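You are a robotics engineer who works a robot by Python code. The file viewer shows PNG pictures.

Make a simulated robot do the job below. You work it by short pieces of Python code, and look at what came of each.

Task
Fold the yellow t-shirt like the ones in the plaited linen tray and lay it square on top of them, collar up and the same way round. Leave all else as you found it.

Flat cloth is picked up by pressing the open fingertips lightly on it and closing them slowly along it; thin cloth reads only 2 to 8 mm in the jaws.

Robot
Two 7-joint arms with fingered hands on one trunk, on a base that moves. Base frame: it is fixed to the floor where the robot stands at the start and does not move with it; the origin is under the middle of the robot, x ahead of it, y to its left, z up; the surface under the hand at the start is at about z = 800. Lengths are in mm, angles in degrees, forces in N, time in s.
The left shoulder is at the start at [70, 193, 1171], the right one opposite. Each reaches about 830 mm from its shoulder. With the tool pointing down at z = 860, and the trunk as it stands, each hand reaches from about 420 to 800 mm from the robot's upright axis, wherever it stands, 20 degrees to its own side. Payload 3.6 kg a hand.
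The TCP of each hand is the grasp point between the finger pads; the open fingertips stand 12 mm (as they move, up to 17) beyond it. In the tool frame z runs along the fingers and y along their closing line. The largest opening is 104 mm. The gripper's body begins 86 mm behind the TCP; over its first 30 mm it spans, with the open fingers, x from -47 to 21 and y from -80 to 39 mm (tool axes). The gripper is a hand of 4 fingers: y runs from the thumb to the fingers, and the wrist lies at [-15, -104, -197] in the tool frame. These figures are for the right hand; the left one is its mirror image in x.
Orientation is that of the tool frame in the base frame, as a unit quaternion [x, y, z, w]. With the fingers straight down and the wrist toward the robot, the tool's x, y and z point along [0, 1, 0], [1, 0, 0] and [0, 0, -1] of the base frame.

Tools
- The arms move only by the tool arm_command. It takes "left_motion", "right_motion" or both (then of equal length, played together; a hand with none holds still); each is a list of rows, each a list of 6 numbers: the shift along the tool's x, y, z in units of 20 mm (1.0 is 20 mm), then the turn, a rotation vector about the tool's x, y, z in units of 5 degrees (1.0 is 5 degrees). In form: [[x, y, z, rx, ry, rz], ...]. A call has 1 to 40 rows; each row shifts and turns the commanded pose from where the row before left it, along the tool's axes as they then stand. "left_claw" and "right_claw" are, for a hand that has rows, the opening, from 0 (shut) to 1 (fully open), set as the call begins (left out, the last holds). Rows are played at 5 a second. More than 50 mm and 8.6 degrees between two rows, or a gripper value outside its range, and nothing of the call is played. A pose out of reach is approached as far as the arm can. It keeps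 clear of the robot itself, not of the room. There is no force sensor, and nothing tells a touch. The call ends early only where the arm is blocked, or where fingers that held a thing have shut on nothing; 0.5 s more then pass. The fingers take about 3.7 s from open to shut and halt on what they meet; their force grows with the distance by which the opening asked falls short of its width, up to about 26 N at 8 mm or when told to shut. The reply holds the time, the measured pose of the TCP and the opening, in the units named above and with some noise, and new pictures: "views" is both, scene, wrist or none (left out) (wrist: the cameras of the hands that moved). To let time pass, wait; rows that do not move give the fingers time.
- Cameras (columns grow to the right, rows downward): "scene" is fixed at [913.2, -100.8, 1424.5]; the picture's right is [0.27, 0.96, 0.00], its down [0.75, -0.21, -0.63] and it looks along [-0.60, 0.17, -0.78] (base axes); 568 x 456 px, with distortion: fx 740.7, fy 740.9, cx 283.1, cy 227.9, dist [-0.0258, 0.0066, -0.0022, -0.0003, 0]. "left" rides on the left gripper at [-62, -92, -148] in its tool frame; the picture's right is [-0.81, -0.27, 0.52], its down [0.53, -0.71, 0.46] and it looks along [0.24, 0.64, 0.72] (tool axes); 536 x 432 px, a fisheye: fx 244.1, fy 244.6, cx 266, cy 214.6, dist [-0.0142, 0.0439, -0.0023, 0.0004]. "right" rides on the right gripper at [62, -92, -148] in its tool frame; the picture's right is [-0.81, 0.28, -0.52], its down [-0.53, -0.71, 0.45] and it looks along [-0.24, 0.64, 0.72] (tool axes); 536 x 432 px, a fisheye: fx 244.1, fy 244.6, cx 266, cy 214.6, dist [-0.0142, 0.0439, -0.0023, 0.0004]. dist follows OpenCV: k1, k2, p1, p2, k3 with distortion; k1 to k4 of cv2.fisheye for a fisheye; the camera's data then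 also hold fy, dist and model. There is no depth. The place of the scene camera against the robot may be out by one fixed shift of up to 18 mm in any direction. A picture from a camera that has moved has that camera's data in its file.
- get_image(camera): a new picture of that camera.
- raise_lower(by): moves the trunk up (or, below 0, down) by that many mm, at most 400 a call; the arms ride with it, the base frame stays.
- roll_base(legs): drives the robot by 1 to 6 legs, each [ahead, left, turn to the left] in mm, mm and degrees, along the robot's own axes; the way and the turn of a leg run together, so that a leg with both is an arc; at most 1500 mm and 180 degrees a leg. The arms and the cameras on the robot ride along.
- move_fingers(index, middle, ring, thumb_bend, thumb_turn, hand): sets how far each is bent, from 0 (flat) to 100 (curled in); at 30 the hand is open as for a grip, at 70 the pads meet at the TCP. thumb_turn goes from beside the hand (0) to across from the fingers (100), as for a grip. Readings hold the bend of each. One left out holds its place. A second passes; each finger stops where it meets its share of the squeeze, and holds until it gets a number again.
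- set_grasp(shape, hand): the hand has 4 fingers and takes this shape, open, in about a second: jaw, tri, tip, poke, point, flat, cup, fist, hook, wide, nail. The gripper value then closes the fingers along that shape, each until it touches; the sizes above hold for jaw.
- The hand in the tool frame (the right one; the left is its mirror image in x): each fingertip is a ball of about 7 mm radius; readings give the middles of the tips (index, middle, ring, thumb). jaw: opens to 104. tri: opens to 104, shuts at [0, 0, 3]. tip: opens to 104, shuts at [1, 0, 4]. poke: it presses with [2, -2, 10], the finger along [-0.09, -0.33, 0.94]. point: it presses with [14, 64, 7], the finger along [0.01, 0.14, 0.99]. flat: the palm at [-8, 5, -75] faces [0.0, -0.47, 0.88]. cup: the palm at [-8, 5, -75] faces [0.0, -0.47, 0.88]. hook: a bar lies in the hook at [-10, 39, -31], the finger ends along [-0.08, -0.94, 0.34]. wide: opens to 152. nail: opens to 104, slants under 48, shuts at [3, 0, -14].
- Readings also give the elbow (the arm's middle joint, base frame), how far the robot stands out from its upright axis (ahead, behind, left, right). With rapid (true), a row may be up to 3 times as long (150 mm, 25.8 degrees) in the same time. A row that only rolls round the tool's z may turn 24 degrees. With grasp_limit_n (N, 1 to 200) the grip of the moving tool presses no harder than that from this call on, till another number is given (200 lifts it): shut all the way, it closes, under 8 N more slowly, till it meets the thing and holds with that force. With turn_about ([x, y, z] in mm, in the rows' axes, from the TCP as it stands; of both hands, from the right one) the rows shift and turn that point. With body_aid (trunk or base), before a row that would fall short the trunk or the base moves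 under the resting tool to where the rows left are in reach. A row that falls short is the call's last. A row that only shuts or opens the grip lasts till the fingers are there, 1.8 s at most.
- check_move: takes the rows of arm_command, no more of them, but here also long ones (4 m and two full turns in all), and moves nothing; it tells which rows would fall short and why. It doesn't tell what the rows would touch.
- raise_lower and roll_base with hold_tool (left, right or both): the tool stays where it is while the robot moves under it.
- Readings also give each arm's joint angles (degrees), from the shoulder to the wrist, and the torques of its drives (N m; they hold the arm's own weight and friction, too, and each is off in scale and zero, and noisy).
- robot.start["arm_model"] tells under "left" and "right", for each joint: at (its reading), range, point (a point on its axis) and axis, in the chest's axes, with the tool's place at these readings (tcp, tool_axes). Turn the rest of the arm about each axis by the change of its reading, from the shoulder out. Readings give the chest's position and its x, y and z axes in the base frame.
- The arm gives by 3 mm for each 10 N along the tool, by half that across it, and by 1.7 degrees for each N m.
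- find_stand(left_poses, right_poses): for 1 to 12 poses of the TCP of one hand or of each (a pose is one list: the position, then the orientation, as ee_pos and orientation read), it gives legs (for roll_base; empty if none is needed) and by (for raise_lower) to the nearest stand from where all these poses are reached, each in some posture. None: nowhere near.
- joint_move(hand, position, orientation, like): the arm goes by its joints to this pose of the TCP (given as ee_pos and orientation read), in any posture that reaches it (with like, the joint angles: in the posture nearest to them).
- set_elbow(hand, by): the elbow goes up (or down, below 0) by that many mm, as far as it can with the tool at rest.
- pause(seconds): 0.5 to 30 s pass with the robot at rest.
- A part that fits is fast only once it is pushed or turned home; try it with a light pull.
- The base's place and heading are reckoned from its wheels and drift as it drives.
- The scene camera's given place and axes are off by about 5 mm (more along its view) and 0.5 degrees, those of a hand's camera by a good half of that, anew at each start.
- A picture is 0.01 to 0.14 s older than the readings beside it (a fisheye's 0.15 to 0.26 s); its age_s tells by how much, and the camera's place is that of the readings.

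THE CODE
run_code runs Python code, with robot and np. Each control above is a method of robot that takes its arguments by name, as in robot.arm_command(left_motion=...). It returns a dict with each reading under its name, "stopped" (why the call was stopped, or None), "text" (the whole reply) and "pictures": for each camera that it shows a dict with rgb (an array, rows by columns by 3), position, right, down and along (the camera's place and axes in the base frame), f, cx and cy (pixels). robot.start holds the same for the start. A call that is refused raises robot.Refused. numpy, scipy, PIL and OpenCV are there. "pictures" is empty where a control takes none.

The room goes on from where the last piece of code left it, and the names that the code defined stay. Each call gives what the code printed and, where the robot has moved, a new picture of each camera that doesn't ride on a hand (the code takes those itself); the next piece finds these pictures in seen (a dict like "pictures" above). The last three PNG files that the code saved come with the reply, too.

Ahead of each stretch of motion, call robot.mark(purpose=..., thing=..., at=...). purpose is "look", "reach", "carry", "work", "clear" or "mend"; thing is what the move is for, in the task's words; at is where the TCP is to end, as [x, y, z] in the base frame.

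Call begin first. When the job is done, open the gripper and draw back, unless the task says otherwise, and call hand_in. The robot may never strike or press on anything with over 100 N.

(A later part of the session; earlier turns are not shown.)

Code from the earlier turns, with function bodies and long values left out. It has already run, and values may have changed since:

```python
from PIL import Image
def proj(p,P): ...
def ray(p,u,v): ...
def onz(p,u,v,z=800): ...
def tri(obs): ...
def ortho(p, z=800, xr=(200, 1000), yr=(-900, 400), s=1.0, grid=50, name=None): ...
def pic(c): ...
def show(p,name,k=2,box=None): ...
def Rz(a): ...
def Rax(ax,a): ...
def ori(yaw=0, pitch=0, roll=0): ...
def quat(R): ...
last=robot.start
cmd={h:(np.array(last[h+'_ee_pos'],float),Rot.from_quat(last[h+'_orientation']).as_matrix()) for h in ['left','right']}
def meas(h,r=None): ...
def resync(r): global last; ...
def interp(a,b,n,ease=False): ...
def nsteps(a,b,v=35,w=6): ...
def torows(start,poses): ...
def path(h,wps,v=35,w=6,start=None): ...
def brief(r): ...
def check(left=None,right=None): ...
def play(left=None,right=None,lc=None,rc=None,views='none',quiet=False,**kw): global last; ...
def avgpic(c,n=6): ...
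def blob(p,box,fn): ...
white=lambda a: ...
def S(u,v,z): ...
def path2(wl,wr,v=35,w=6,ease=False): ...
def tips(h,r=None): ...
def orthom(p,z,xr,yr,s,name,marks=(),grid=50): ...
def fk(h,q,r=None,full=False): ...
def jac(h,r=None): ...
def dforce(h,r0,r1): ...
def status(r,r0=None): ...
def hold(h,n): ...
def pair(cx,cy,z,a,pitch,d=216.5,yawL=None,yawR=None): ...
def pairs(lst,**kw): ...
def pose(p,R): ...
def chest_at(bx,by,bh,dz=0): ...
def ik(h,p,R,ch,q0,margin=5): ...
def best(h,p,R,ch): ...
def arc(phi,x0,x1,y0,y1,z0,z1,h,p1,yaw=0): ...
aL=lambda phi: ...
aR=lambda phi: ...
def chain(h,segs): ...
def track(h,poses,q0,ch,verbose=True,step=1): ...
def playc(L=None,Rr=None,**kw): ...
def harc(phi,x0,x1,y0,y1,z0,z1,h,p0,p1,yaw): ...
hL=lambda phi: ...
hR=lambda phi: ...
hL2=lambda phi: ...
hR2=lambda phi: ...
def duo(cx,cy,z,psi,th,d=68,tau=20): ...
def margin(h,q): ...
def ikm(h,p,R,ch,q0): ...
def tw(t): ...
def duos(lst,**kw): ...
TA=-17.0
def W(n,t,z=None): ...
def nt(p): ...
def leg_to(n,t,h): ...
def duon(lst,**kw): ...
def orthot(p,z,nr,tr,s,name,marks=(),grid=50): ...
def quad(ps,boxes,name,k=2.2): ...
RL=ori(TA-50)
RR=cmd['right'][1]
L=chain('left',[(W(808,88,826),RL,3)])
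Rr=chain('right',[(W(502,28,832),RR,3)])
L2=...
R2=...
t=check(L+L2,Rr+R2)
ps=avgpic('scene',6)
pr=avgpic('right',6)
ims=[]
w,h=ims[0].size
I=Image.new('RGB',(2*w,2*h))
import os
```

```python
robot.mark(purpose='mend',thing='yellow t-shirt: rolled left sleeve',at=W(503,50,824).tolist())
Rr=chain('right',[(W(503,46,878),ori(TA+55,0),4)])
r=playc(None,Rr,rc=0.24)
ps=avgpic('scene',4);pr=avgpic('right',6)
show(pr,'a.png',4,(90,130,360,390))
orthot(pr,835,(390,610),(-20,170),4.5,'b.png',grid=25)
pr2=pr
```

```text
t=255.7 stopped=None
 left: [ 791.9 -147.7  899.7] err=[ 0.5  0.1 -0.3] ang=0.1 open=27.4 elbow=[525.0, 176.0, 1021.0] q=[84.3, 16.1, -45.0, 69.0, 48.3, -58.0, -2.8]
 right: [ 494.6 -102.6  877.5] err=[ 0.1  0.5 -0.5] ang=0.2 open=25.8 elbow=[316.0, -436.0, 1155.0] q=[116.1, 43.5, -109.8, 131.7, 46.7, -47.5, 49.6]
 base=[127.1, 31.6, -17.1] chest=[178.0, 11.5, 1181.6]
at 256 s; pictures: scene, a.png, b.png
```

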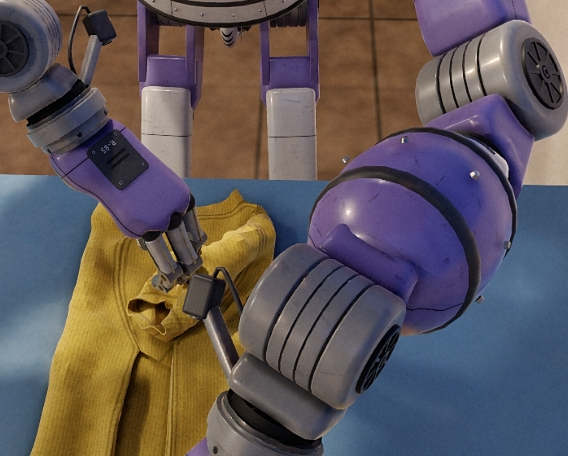

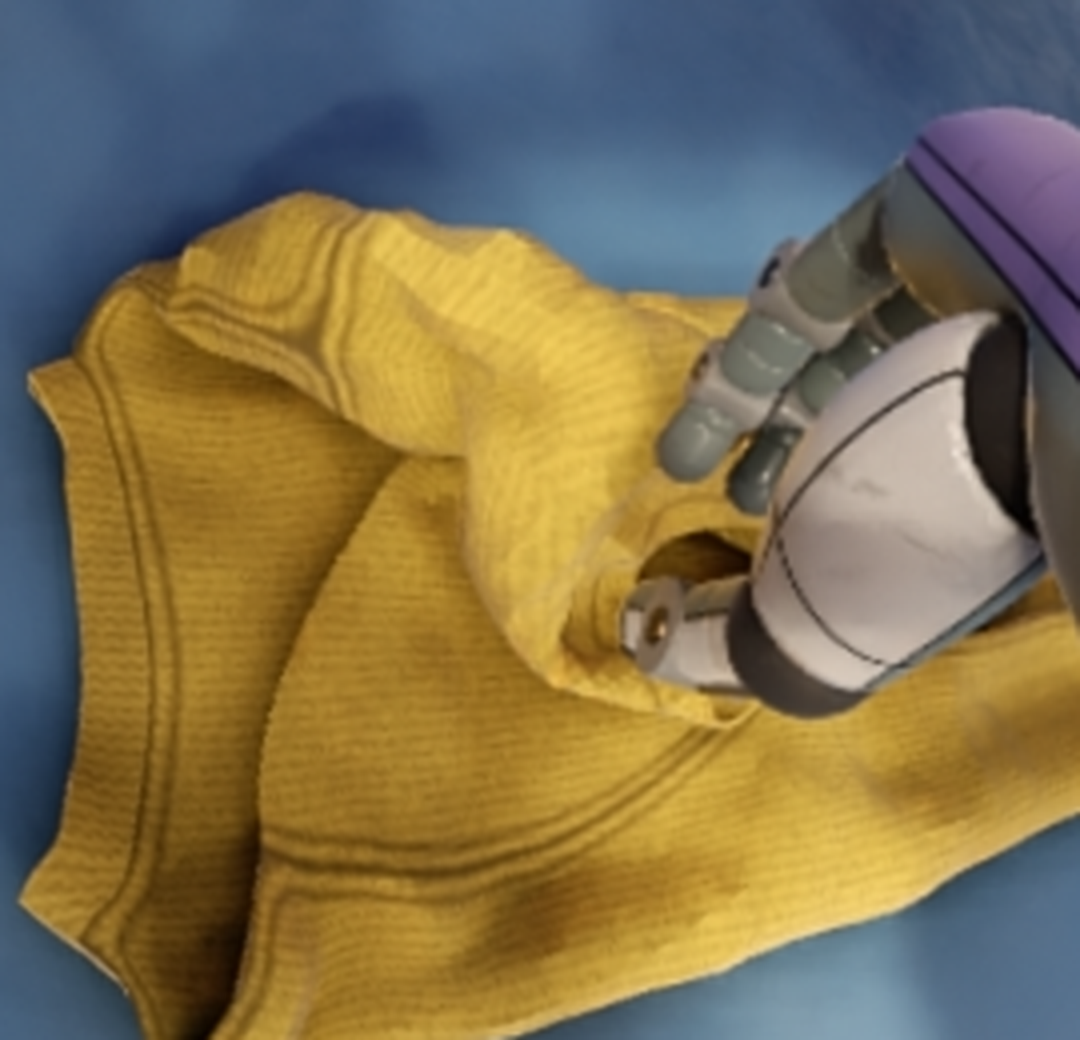

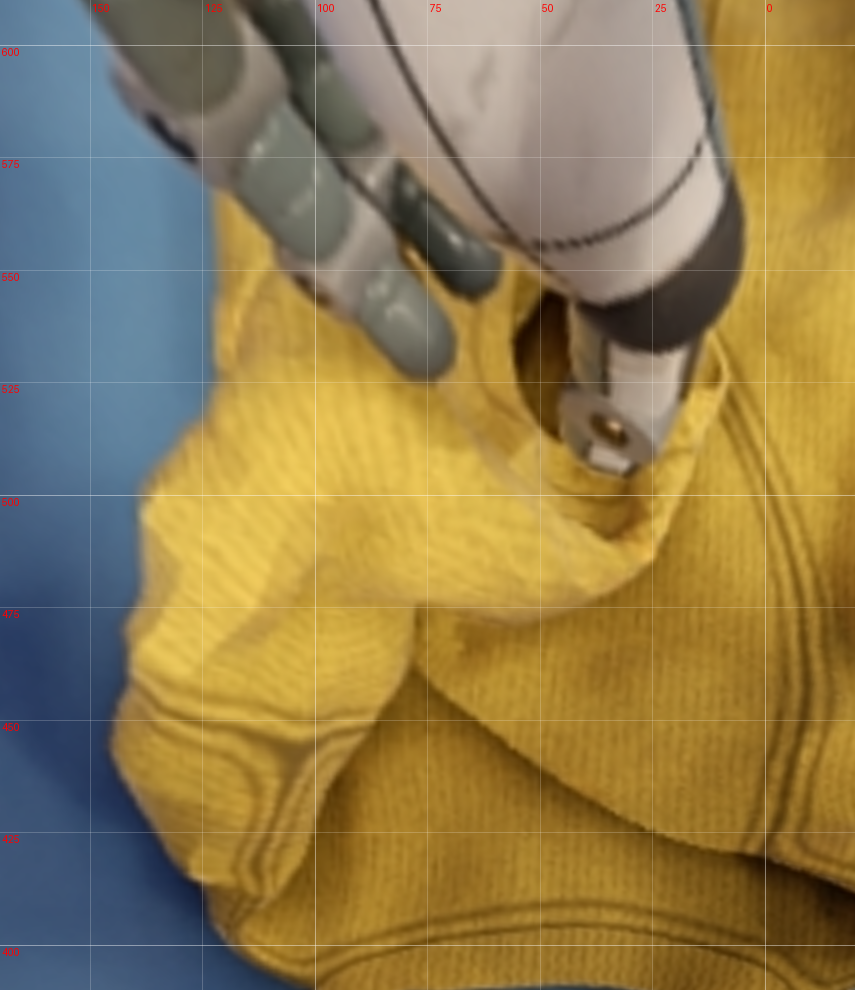

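```python
RR=ori(TA+55,0)
Rr=chain('right',[(W(491,39,850),RR,2),(W(491,39,822),RR,3)])
r0=last
r=playc(None,Rr,rc=0.3,quiet=True)
if r:
    r=play(None,[cmd['right']]*7,rc=0,quiet=True); status(r,r0)
    Rr=chain('right',[(W(490,30,840),RR,2),(W(489,8,840),ori(TA+48,0),3)])
    r=playc(None,Rr)
    ps=avgpic('scene',3);pr=avgpic('right',4)
    show(pr,'a.png',4,(90,130,360,390))
    orthot(ps,815,(340,660),(-80,200),3.3,'b.png')
```

```text
left [ 791.9 -147.7  899.5] err [ 0.5  0.1 -0.5] open 27.4 tipz [898.5 899.6 902.3 893.3] F [-1.   1.2  0.1]
  right [ 480.8 -106.3  822.1] err [-0.1 -0.   0.1] open 0.0 tipz [817.4 816.9 821.4 817.7] F [ 4.6  2.6 -3. ]
t=262.0 stopped=None
 left: [ 792.  -147.6  899.5] err=[ 0.6  0.2 -0.5] ang=0.1 open=27.4 elbow=[525.0, 177.0, 1021.0] q=[84.2, 16.1, -45.0, 68.9, 48.4, -58.0, -2.8]
 right: [ 470.4 -135.5  840.3] err=[ 0.4 -0.2  0.3] ang=0.1 open=0.0 elbow=[278.0, -455.0, 1124.0] q=[107.9, 50.7, -110.8, 134.8, 33.8, -49.8, 55.7]
 base=[127.1, 31.6, -17.1] chest=[178.1, 11.6, 1181.8]
at 262 s; pictures: scene, a.png, b.png
```

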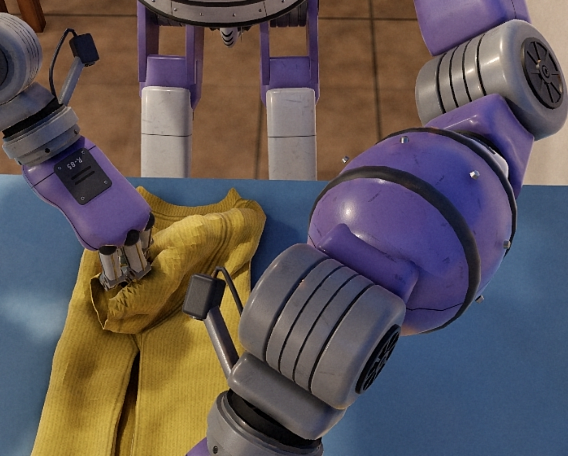

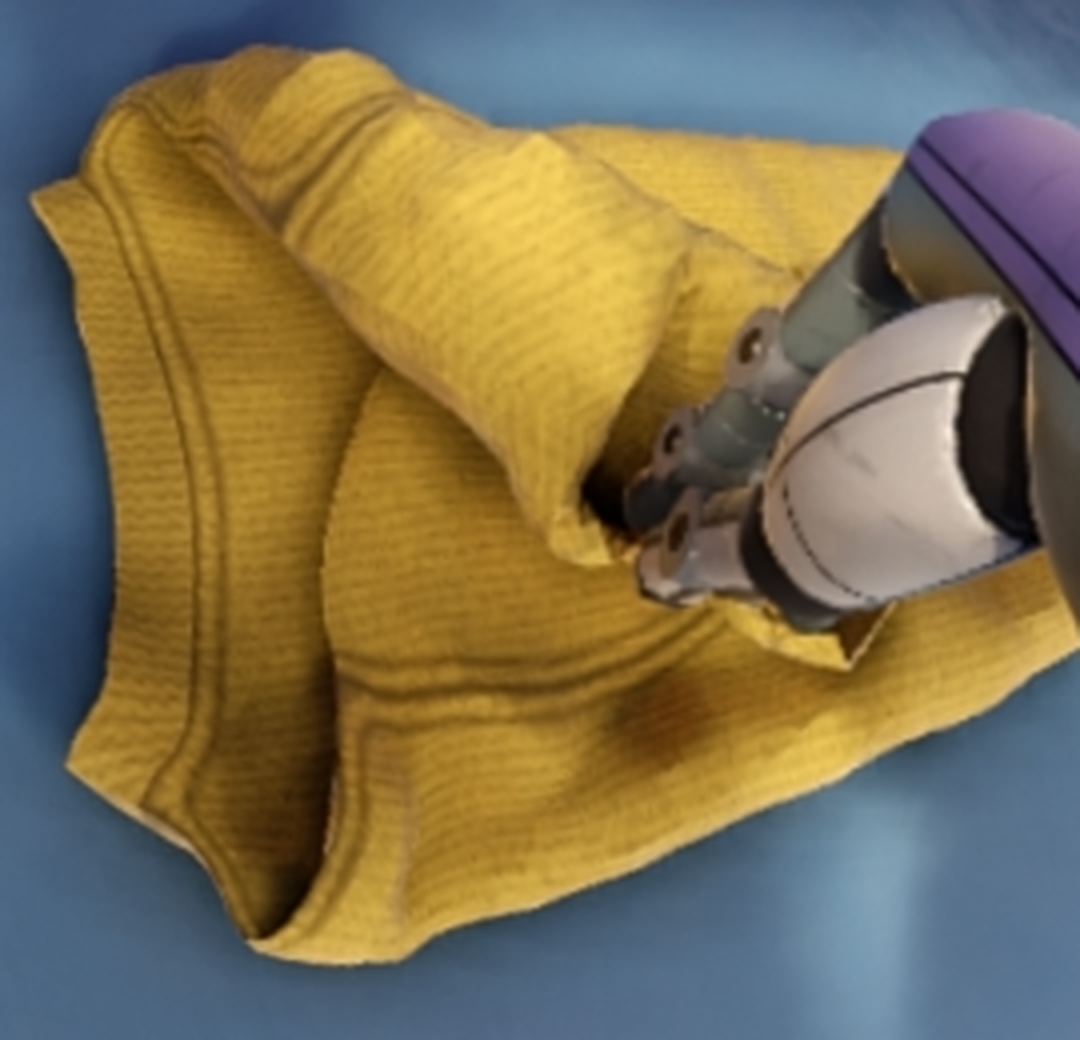

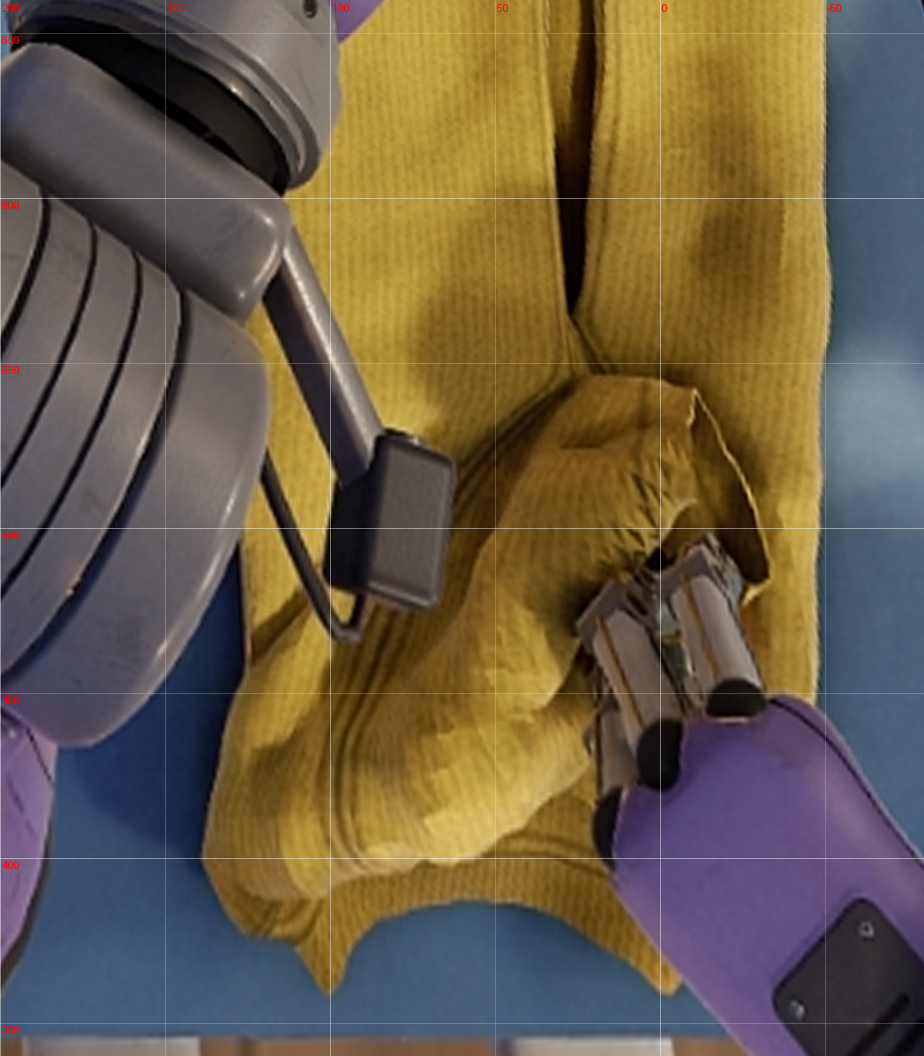

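```python
robot.mark(purpose='mend',thing='yellow t-shirt: lay the rolled left sleeve out flat',at=W(512,248,828).tolist())
L=chain('left',[(W(790,200,905),ori(TA-46,3),6),(W(790,225,900),ori(TA-48,2),6)])
Rr=chain('right',[(W(503,58,886),ori(TA+54,0),3),(W(511,135,908),ori(TA+62,0),3),(W(512,208,880),ori(TA+70,0),3),(W(512,248,828),ori(TA+75,0),3)])
r=playc(L,Rr,lc=0.41)
ps=pic('scene');pl=avgpic('left',3);pr=avgpic('right',3)
show(pr,'a.png',2)
orthot(pl,806,(500,900),(-150,300),2.2,'b.png')
orthot(pr,806,(320,700),(-100,350),2.2,'c.png')
```

```text
t=265.2 stopped=None
 left: [822.2 -15.8 899.5] err=[ 0.9  0.  -0.5] ang=0.3 open=42.6 elbow=[538.0, 227.0, 1050.0] q=[88.5, 25.7, -40.2, 58.0, 69.0, -69.7, -33.9]
 right: [562.2  86.6 827.7] err=[ 0.1 -0.9 -0.3] ang=0.1 open=0.0 elbow=[434.0, -268.0, 1122.0] q=[110.3, 5.1, -109.2, 96.8, 60.4, -37.8, 31.5]
 base=[127.1, 31.6, -17.1] chest=[177.9, 11.2, 1181.8]
at 265 s; pictures: scene, a.png, b.png, c.png
```

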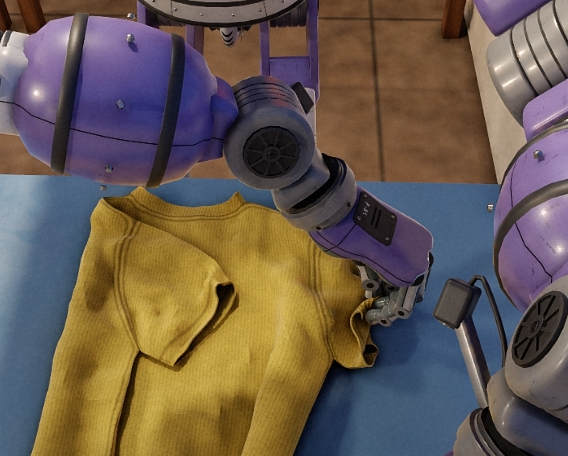

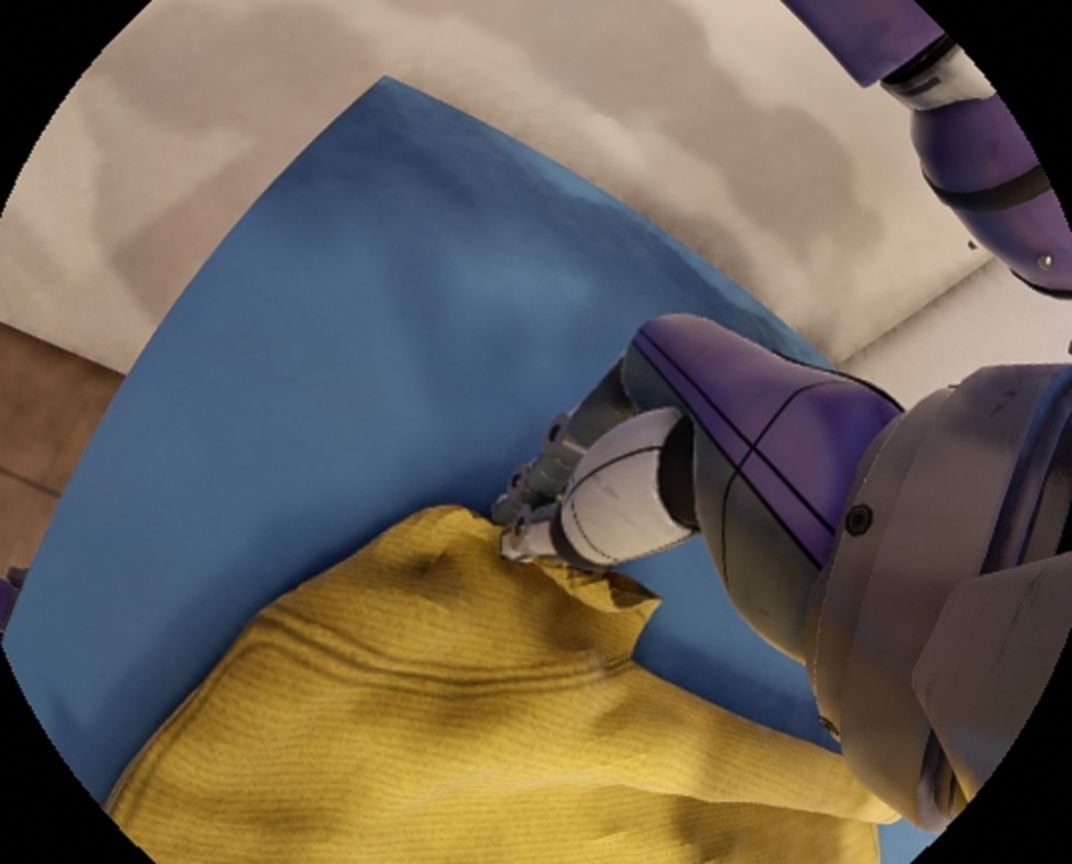

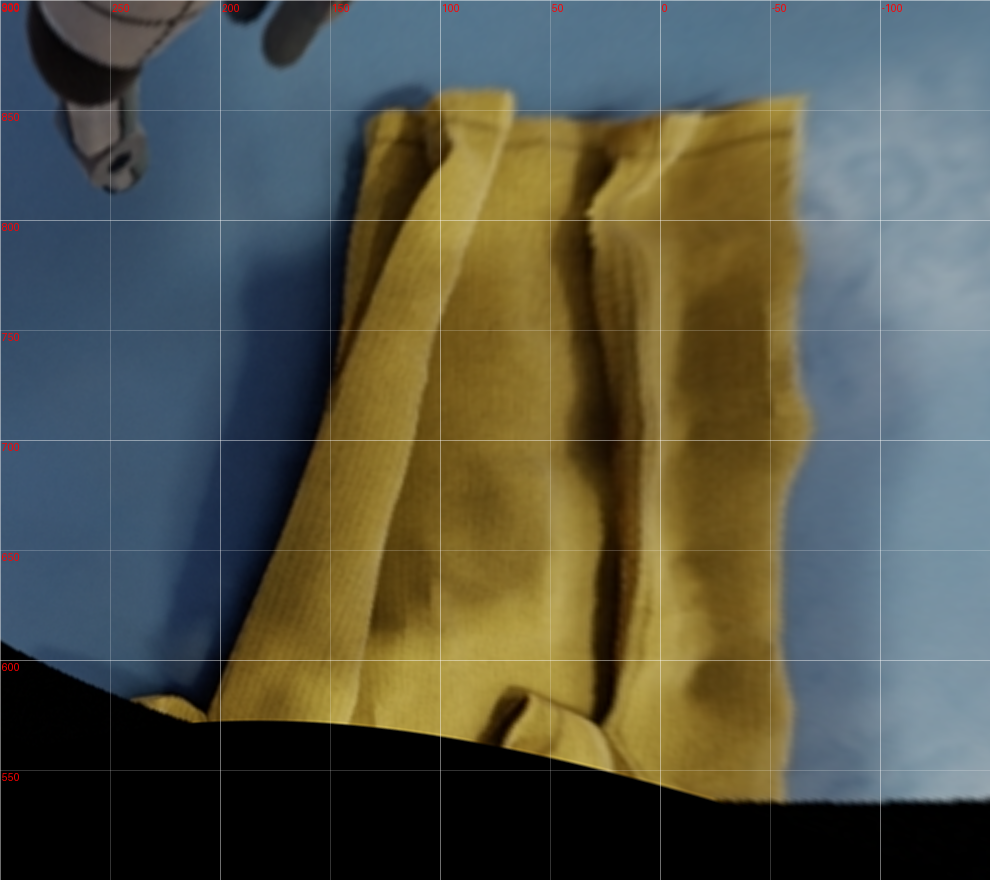

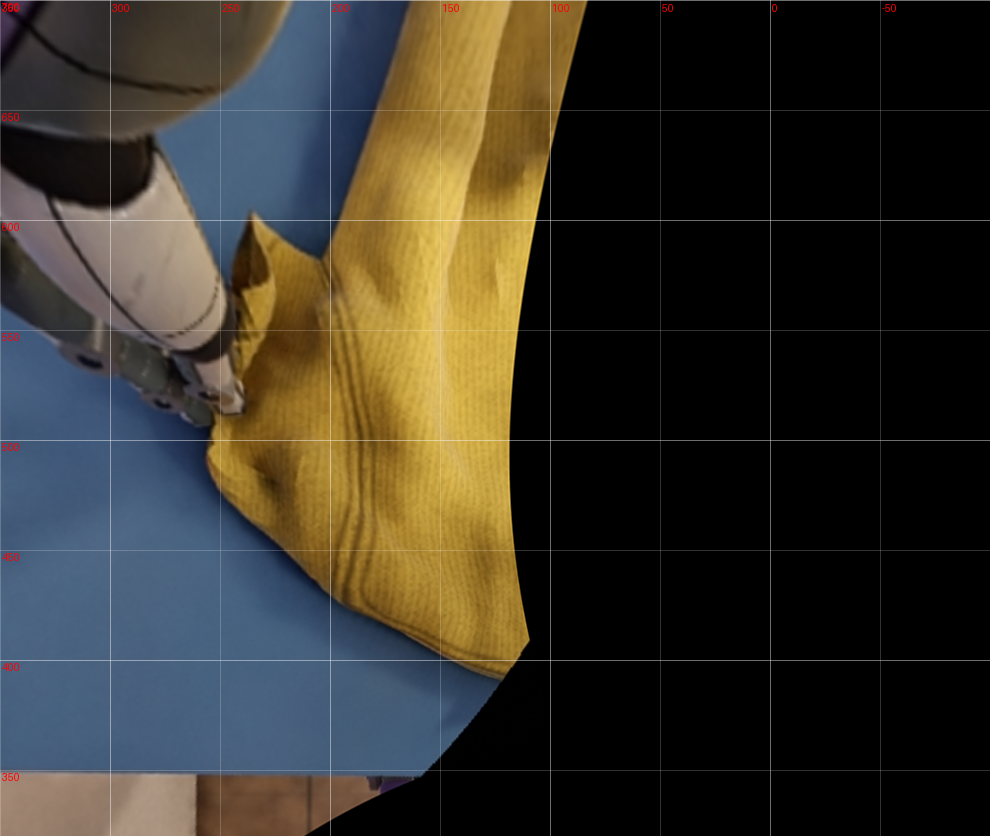

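```python
RR=cmd['right'][1]
r=playc(None,chain('right',[(W(516,258,824),RR,2)]),quiet=True)
Rr=chain('right',[(W(516,258,824),RR,3),(W(528,285,826),RR,3),(W(520,290,868),RR,3)])
r=playc(None,Rr,rc=0.35)
ps=avgpic('scene',3);pr=avgpic('right',4)
show(pr,'a.png',2)
orthot(ps,806,(340,680),(80,380),3,'b.png')
orthot(pr,806,(340,680),(80,380),3,'c.png')
```

```text
t=269.4 stopped=None
 left: [822.2 -15.7 899.3] err=[ 0.9  0.1 -0.7] ang=0.3 open=42.6 elbow=[538.0, 227.0, 1049.0] q=[88.6, 25.7, -40.1, 58.2, 69.0, -69.8, -33.8]
 right: [582.3 124.7 868.5] err=[ 0.2 -0.6  0.5] ang=0.1 open=38.0 elbow=[444.0, -237.0, 1132.0] q=[111.9, -0.9, -103.0, 90.8, 67.8, -42.9, 26.4]
 base=[127.1, 31.6, -17.1] chest=[178.2, 11.5, 1180.8]
at 269 s; pictures: scene, a.png, b.png, c.png
```

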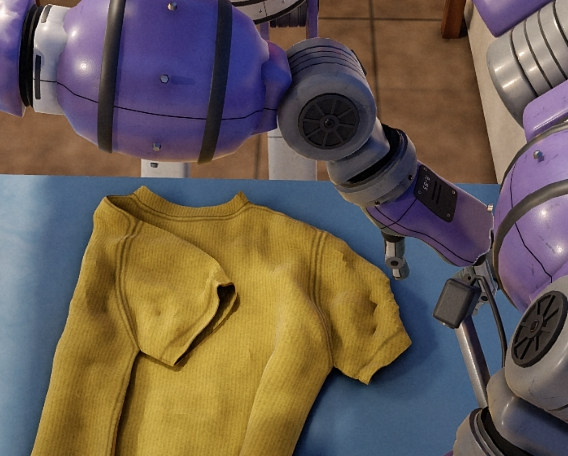

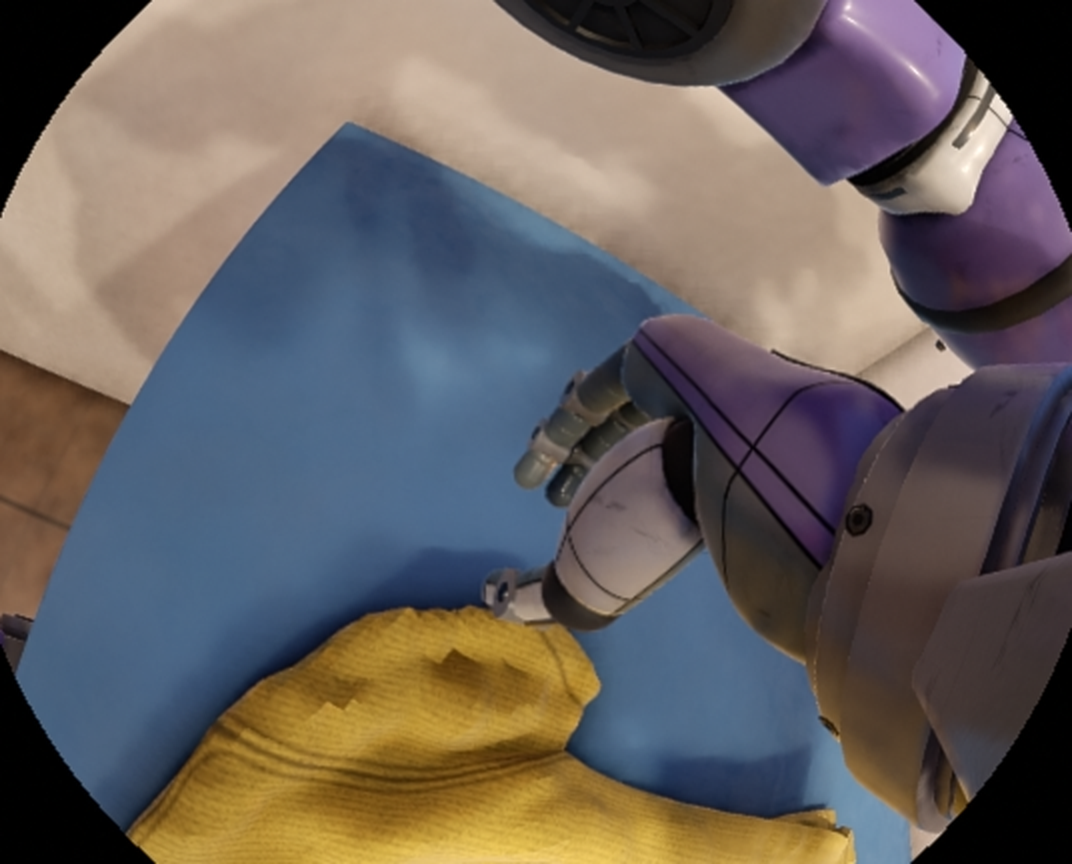

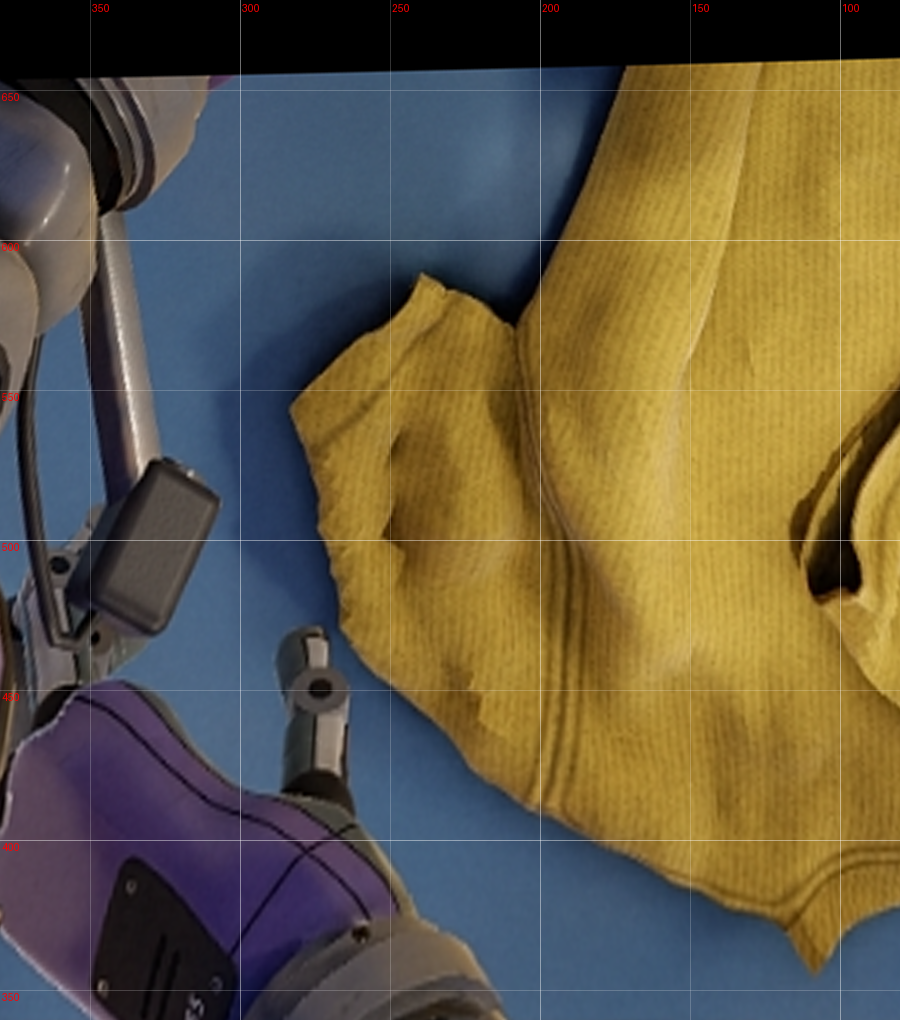

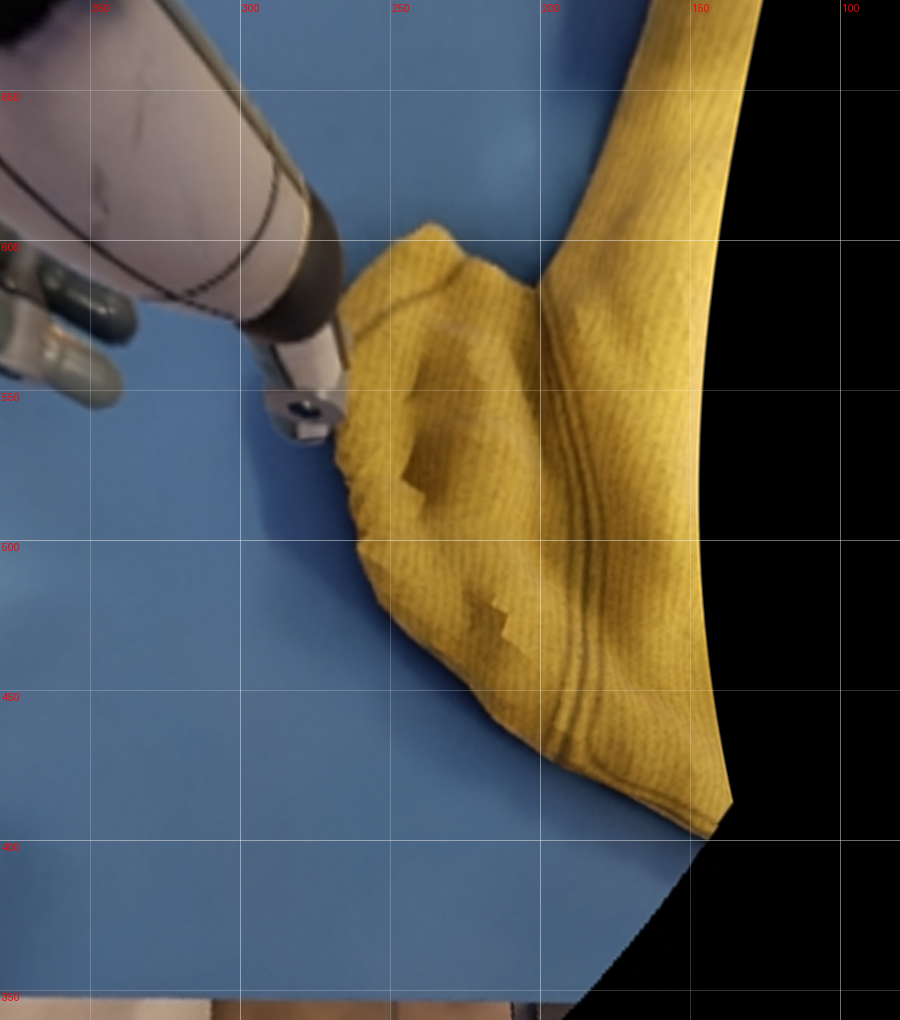

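```python
for y0,y1,p1 in [(110,30,0),(110,40,0),(105,50,0),(120,40,-5),(120,30,-8),(100,45,-5)]:
    Rr=chain('right',[(W(472,244,850),ori(TA+y0),4),(W(472,242,811),ori(TA+y0),2),(W(472,215,875),ori(TA+y0-15),3),(W(472,145,900),ori(TA+(y0+y1)/2),3),(W(472,75,875),ori(TA+y1+15,p1),3),(W(474,45,828),ori(TA+y1,p1),3),(W(495,5,830),ori(TA+y1,p1),3)])
    print(y0,y1,p1,check(None,Rr).split('\n')[0][:200])
pl=avgpic('left',4);show(pl,'a.png',2)
show(ps,'b.png',6,(290,210,440,400))
```

```text
110 30 0 every row is in reach
110 40 0 every row is in reach
105 50 0 every row is in reach
120 40 -5 every row is in reach
120 30 -8 every row is in reach
100 45 -5 every row is in reach
at 269 s; pictures: scene, a.png, b.png
```

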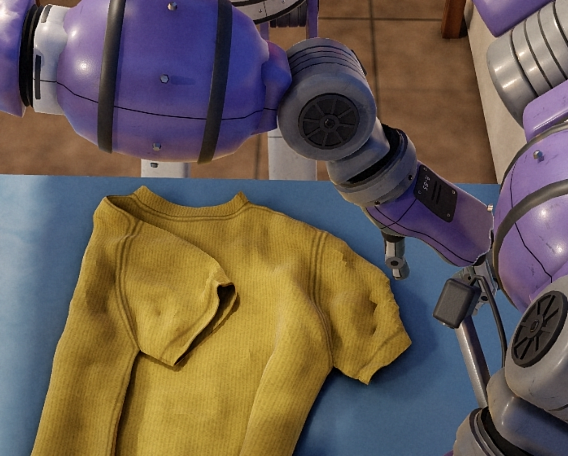

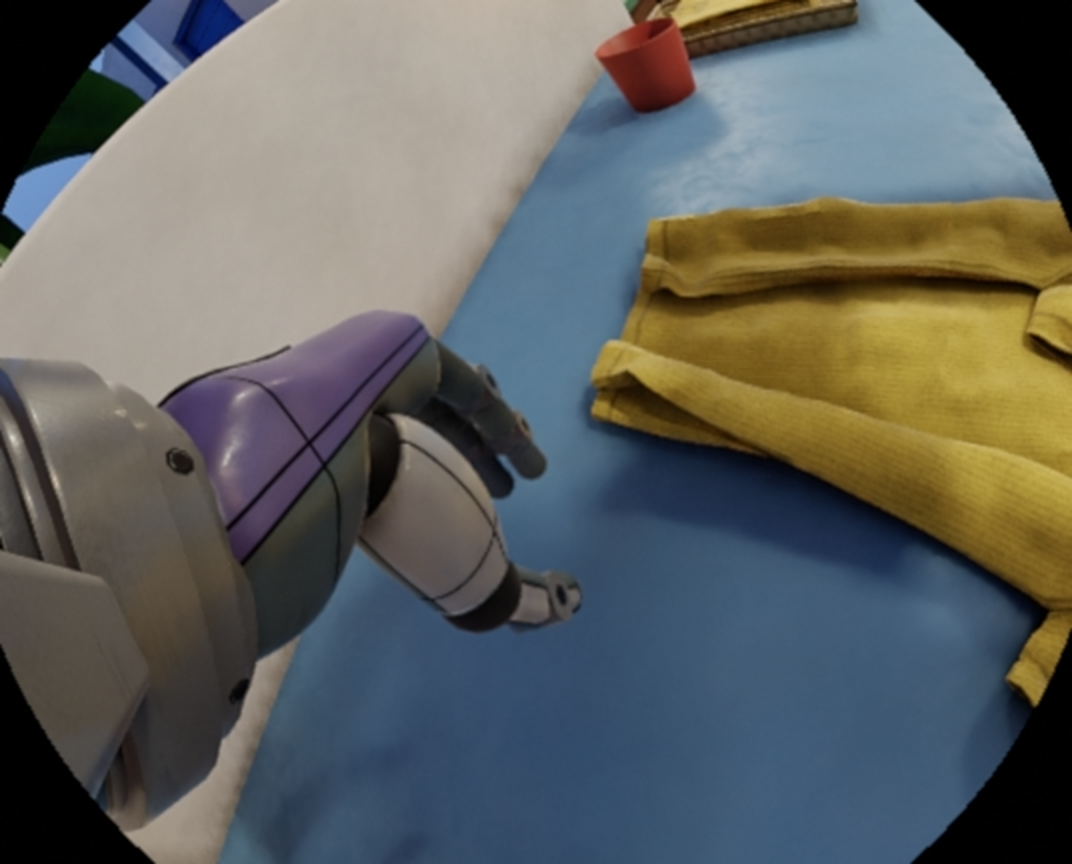

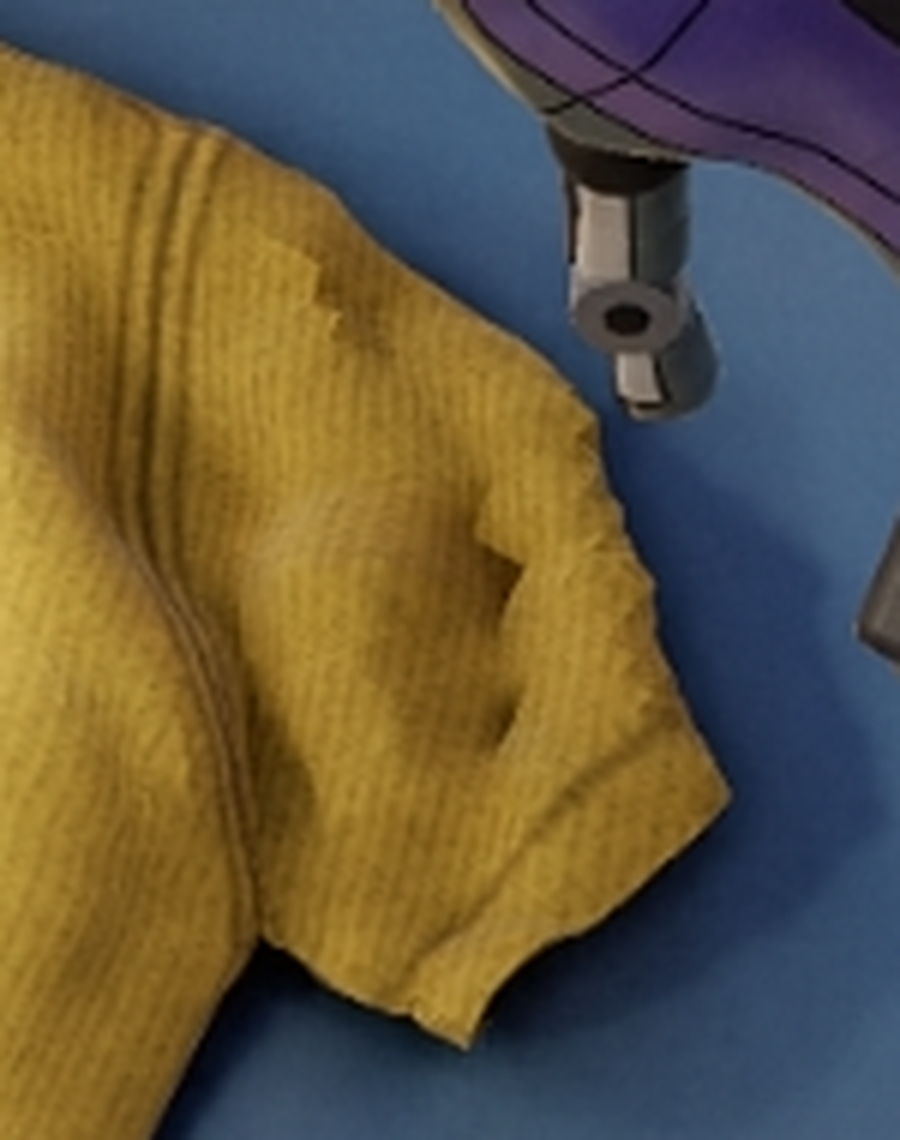

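```python
robot.mark(purpose='mend',thing='yellow t-shirt: free the tucked tip of the left sleeve',at=W(474,236,812).tolist())
RR=ori(TA+115)
Rr=chain('right',[(W(478,243,852),ori(TA+108),4),(W(474,236,826),RR,2),(W(474,236,812),RR,2)])
r0=last
r=playc(None,Rr,rc=0.35,quiet=True)
if r:
    r=play(None,[cmd['right']]*8,rc=0,quiet=True); status(r,r0)
    Rr=chain('right',[(W(474,234,835),RR,2),(W(474,216,868),RR,3)])
    r=playc(None,Rr)
    ps=avgpic('scene',3);pr=avgpic('right',4);pl=avgpic('left',3)
    show(pr,'a.png',2)
    show(ps,'b.png',5,(260,190,460,400))
```

```text
left [822.  -15.9 899.4] err [ 0.7 -0.1 -0.6] open 42.6 tipz [896.2 896.  899.4 895.3] F [ 0.3 -0.  -0.4]
  right [522.2  86.4 813.1] err [-0.1 -0.7  1.1] open 0.0 tipz [807.7 808.4 812.7 810. ] F [3.  0.4 1. ]
t=276.6 stopped=None
 left: [822.1 -15.8 899.3] err=[ 0.8  0.  -0.7] ang=0.3 open=42.6 elbow=[537.0, 226.0, 1051.0] q=[88.4, 25.6, -40.2, 57.9, 69.0, -69.6, -34.0]
 right: [516.6  67.5 867.7] err=[ 0.2 -0.5 -0.3] ang=0.1 open=0.0 elbow=[425.0, -292.0, 1118.0] q=[108.3, 9.9, -99.0, 95.9, 101.0, -48.7, -36.9]
 base=[127.1, 31.6, -17.1] chest=[177.8, 11.5, 1182.5]
at 277 s; pictures: scene, a.png, b.png
```

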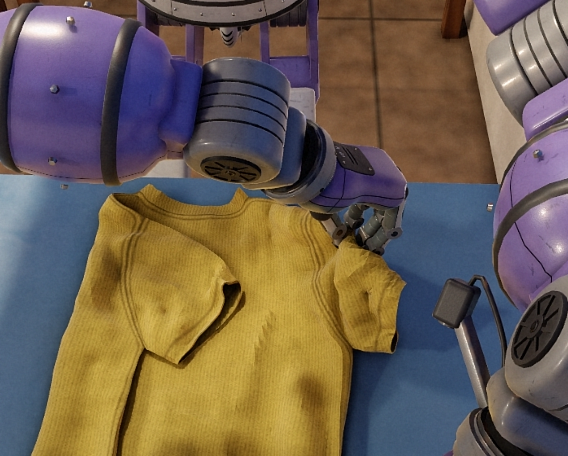

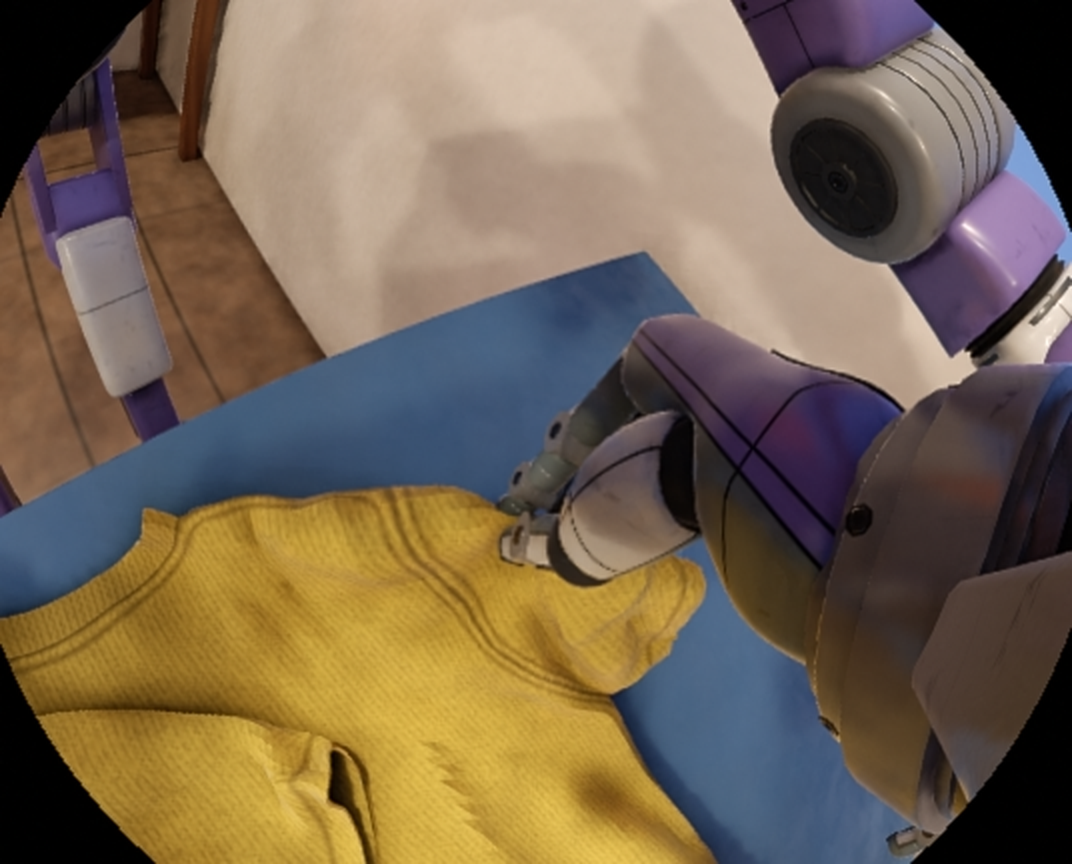

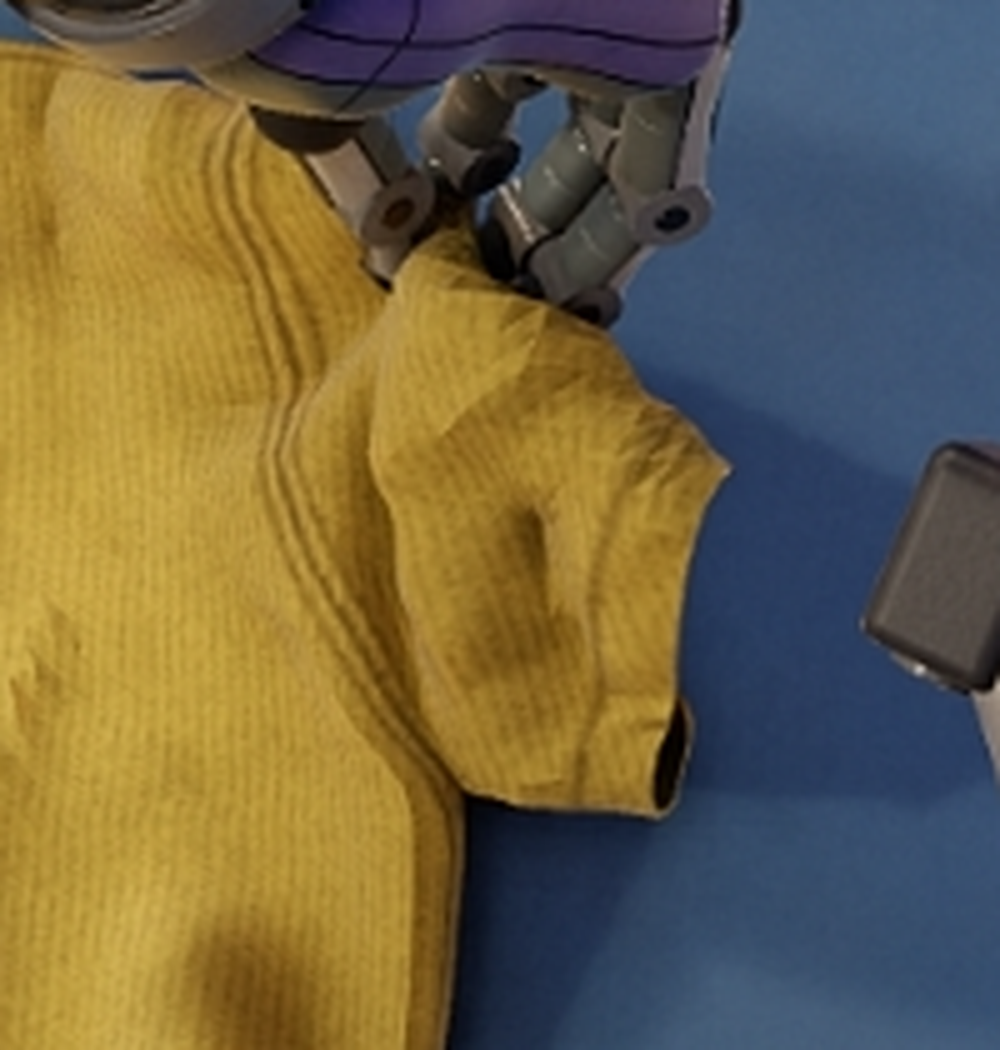

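```python
pl=avgpic('left',5);ps=avgpic('scene',3)
orthot(pl,805,(550,900),(-100,300),2.5,'a.png')
orthot(ps,806,(330,680),(-100,320),2.4,'b.png')
```

```text
at 277 s; pictures: a.png, b.png
```

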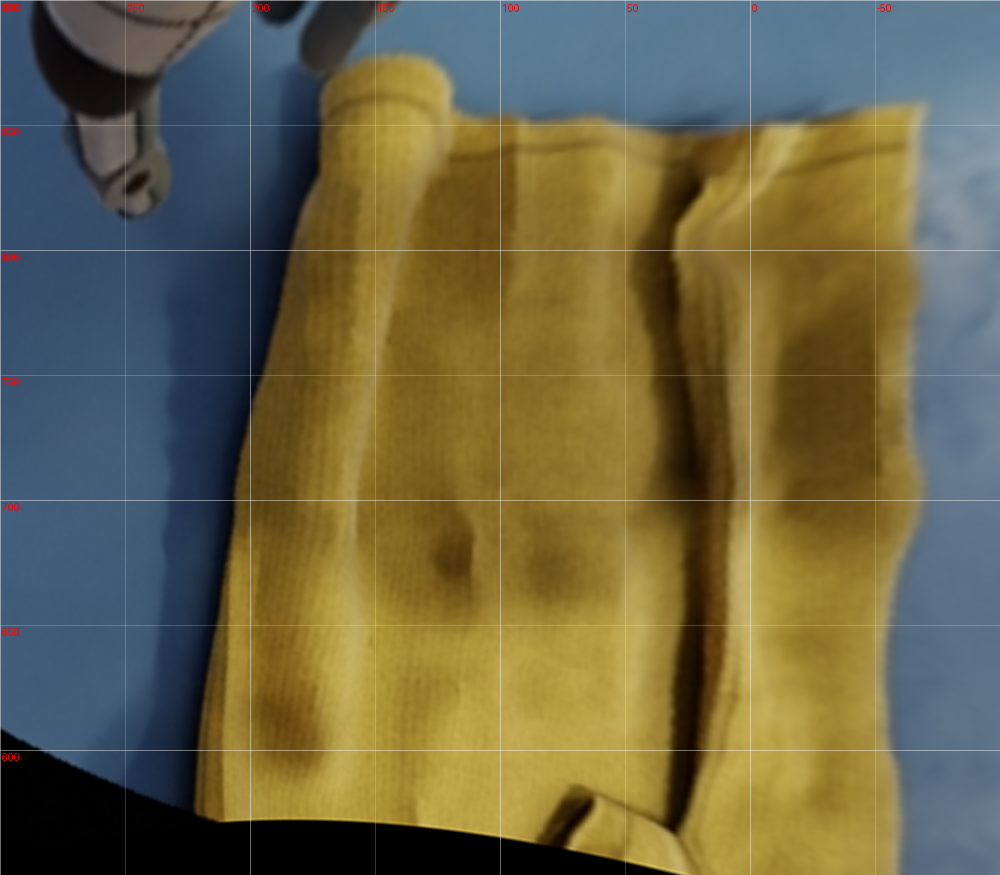

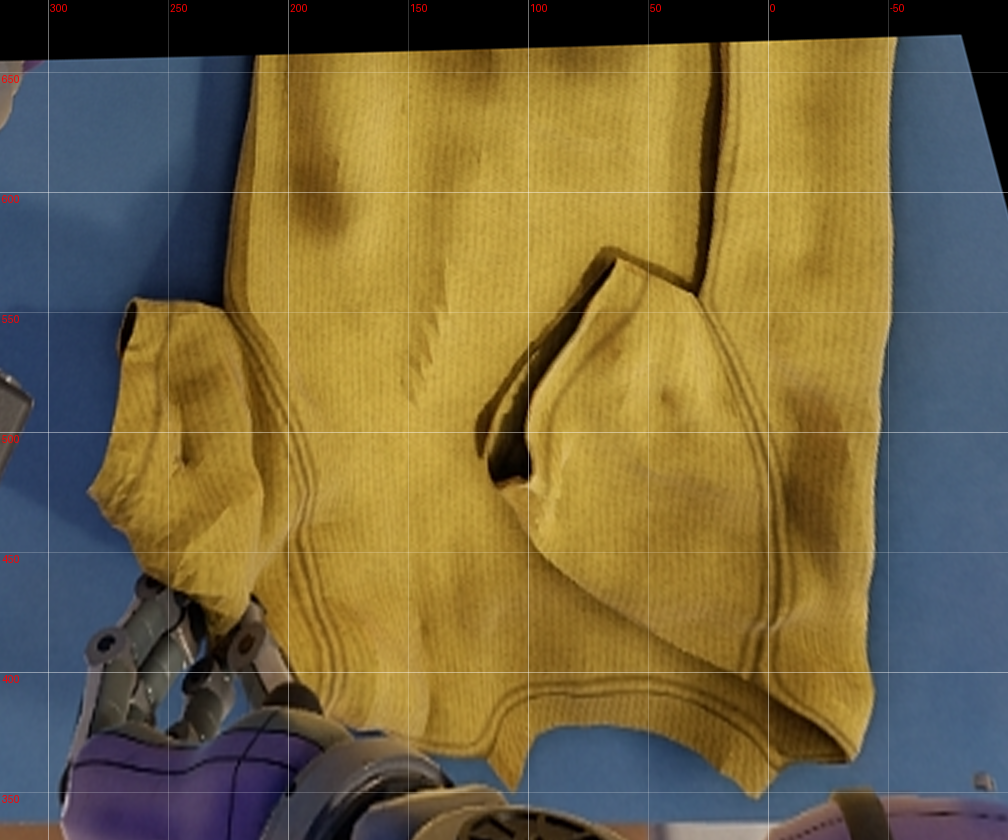

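```python
robot.mark(purpose='reach',thing='yellow t-shirt: left hem corner',at=W(790,184,811).tolist())
RL=ori(TA-50)
L=chain('left',[(W(790,182,850),RL,3),(W(790,184,826),RL,2),(W(790,186,811),RL,2)])
r0=last
r=playc(L,None,lc=0.35,quiet=True)
if r:
    pl0=pic('left')
    r=play([cmd['left']]*8,None,lc=0,quiet=True); status(r,r0)
    robot.mark(purpose='work',thing='yellow t-shirt: fold the left side in',at=W(792,90,828).tolist())
    L=chain('left',[(W(790,182,832),RL,2),(W(792,160,855),RL,2)])
    Rr=chain('right',[(W(476,200,878),ori(TA+108),2),(W(477,178,886),ori(TA+98),2)])
    r=playc(L,Rr)
    ps=avgpic('scene',2);pr=avgpic('right',3);pl=avgpic('left',3)
    show(pl0,'a.png',2);show(pl,'b.png',2);show(pr,'c.png',2)
```

```text
left [811.1 -54.  813.6] err [ 1.2 -0.9  2.6] open 0.0 tipz [810.1 809.6 813.9 810.4] F [1.1 1.  4.6]
  right [516.4  67.6 867.8] err [-0.  -0.4 -0.2] open 0.0 tipz [862.4 863.1 867.4 864.7] F [ 0.1 -0.   0.3]
t=283.8 stopped=None
 left: [804.7 -78.4 854.5] err=[ 0.5  0.1 -0.5] ang=0.2 open=0.0 elbow=[534.0, 179.0, 1038.0] q=[87.6, 16.8, -42.8, 51.6, 64.2, -65.3, -34.0]
 right: [508.5  31.2 885.8] err=[ 0.3  0.4 -0.2] ang=0.3 open=0.0 elbow=[407.0, -338.0, 1149.0] q=[114.6, 19.0, -103.4, 109.8, 87.8, -40.7, -9.3]
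 base=[127.1, 31.6, -17.1] chest=[178.1, 11.7, 1181.9]
at 285 s; pictures: scene, a.png, b.png, c.png
```

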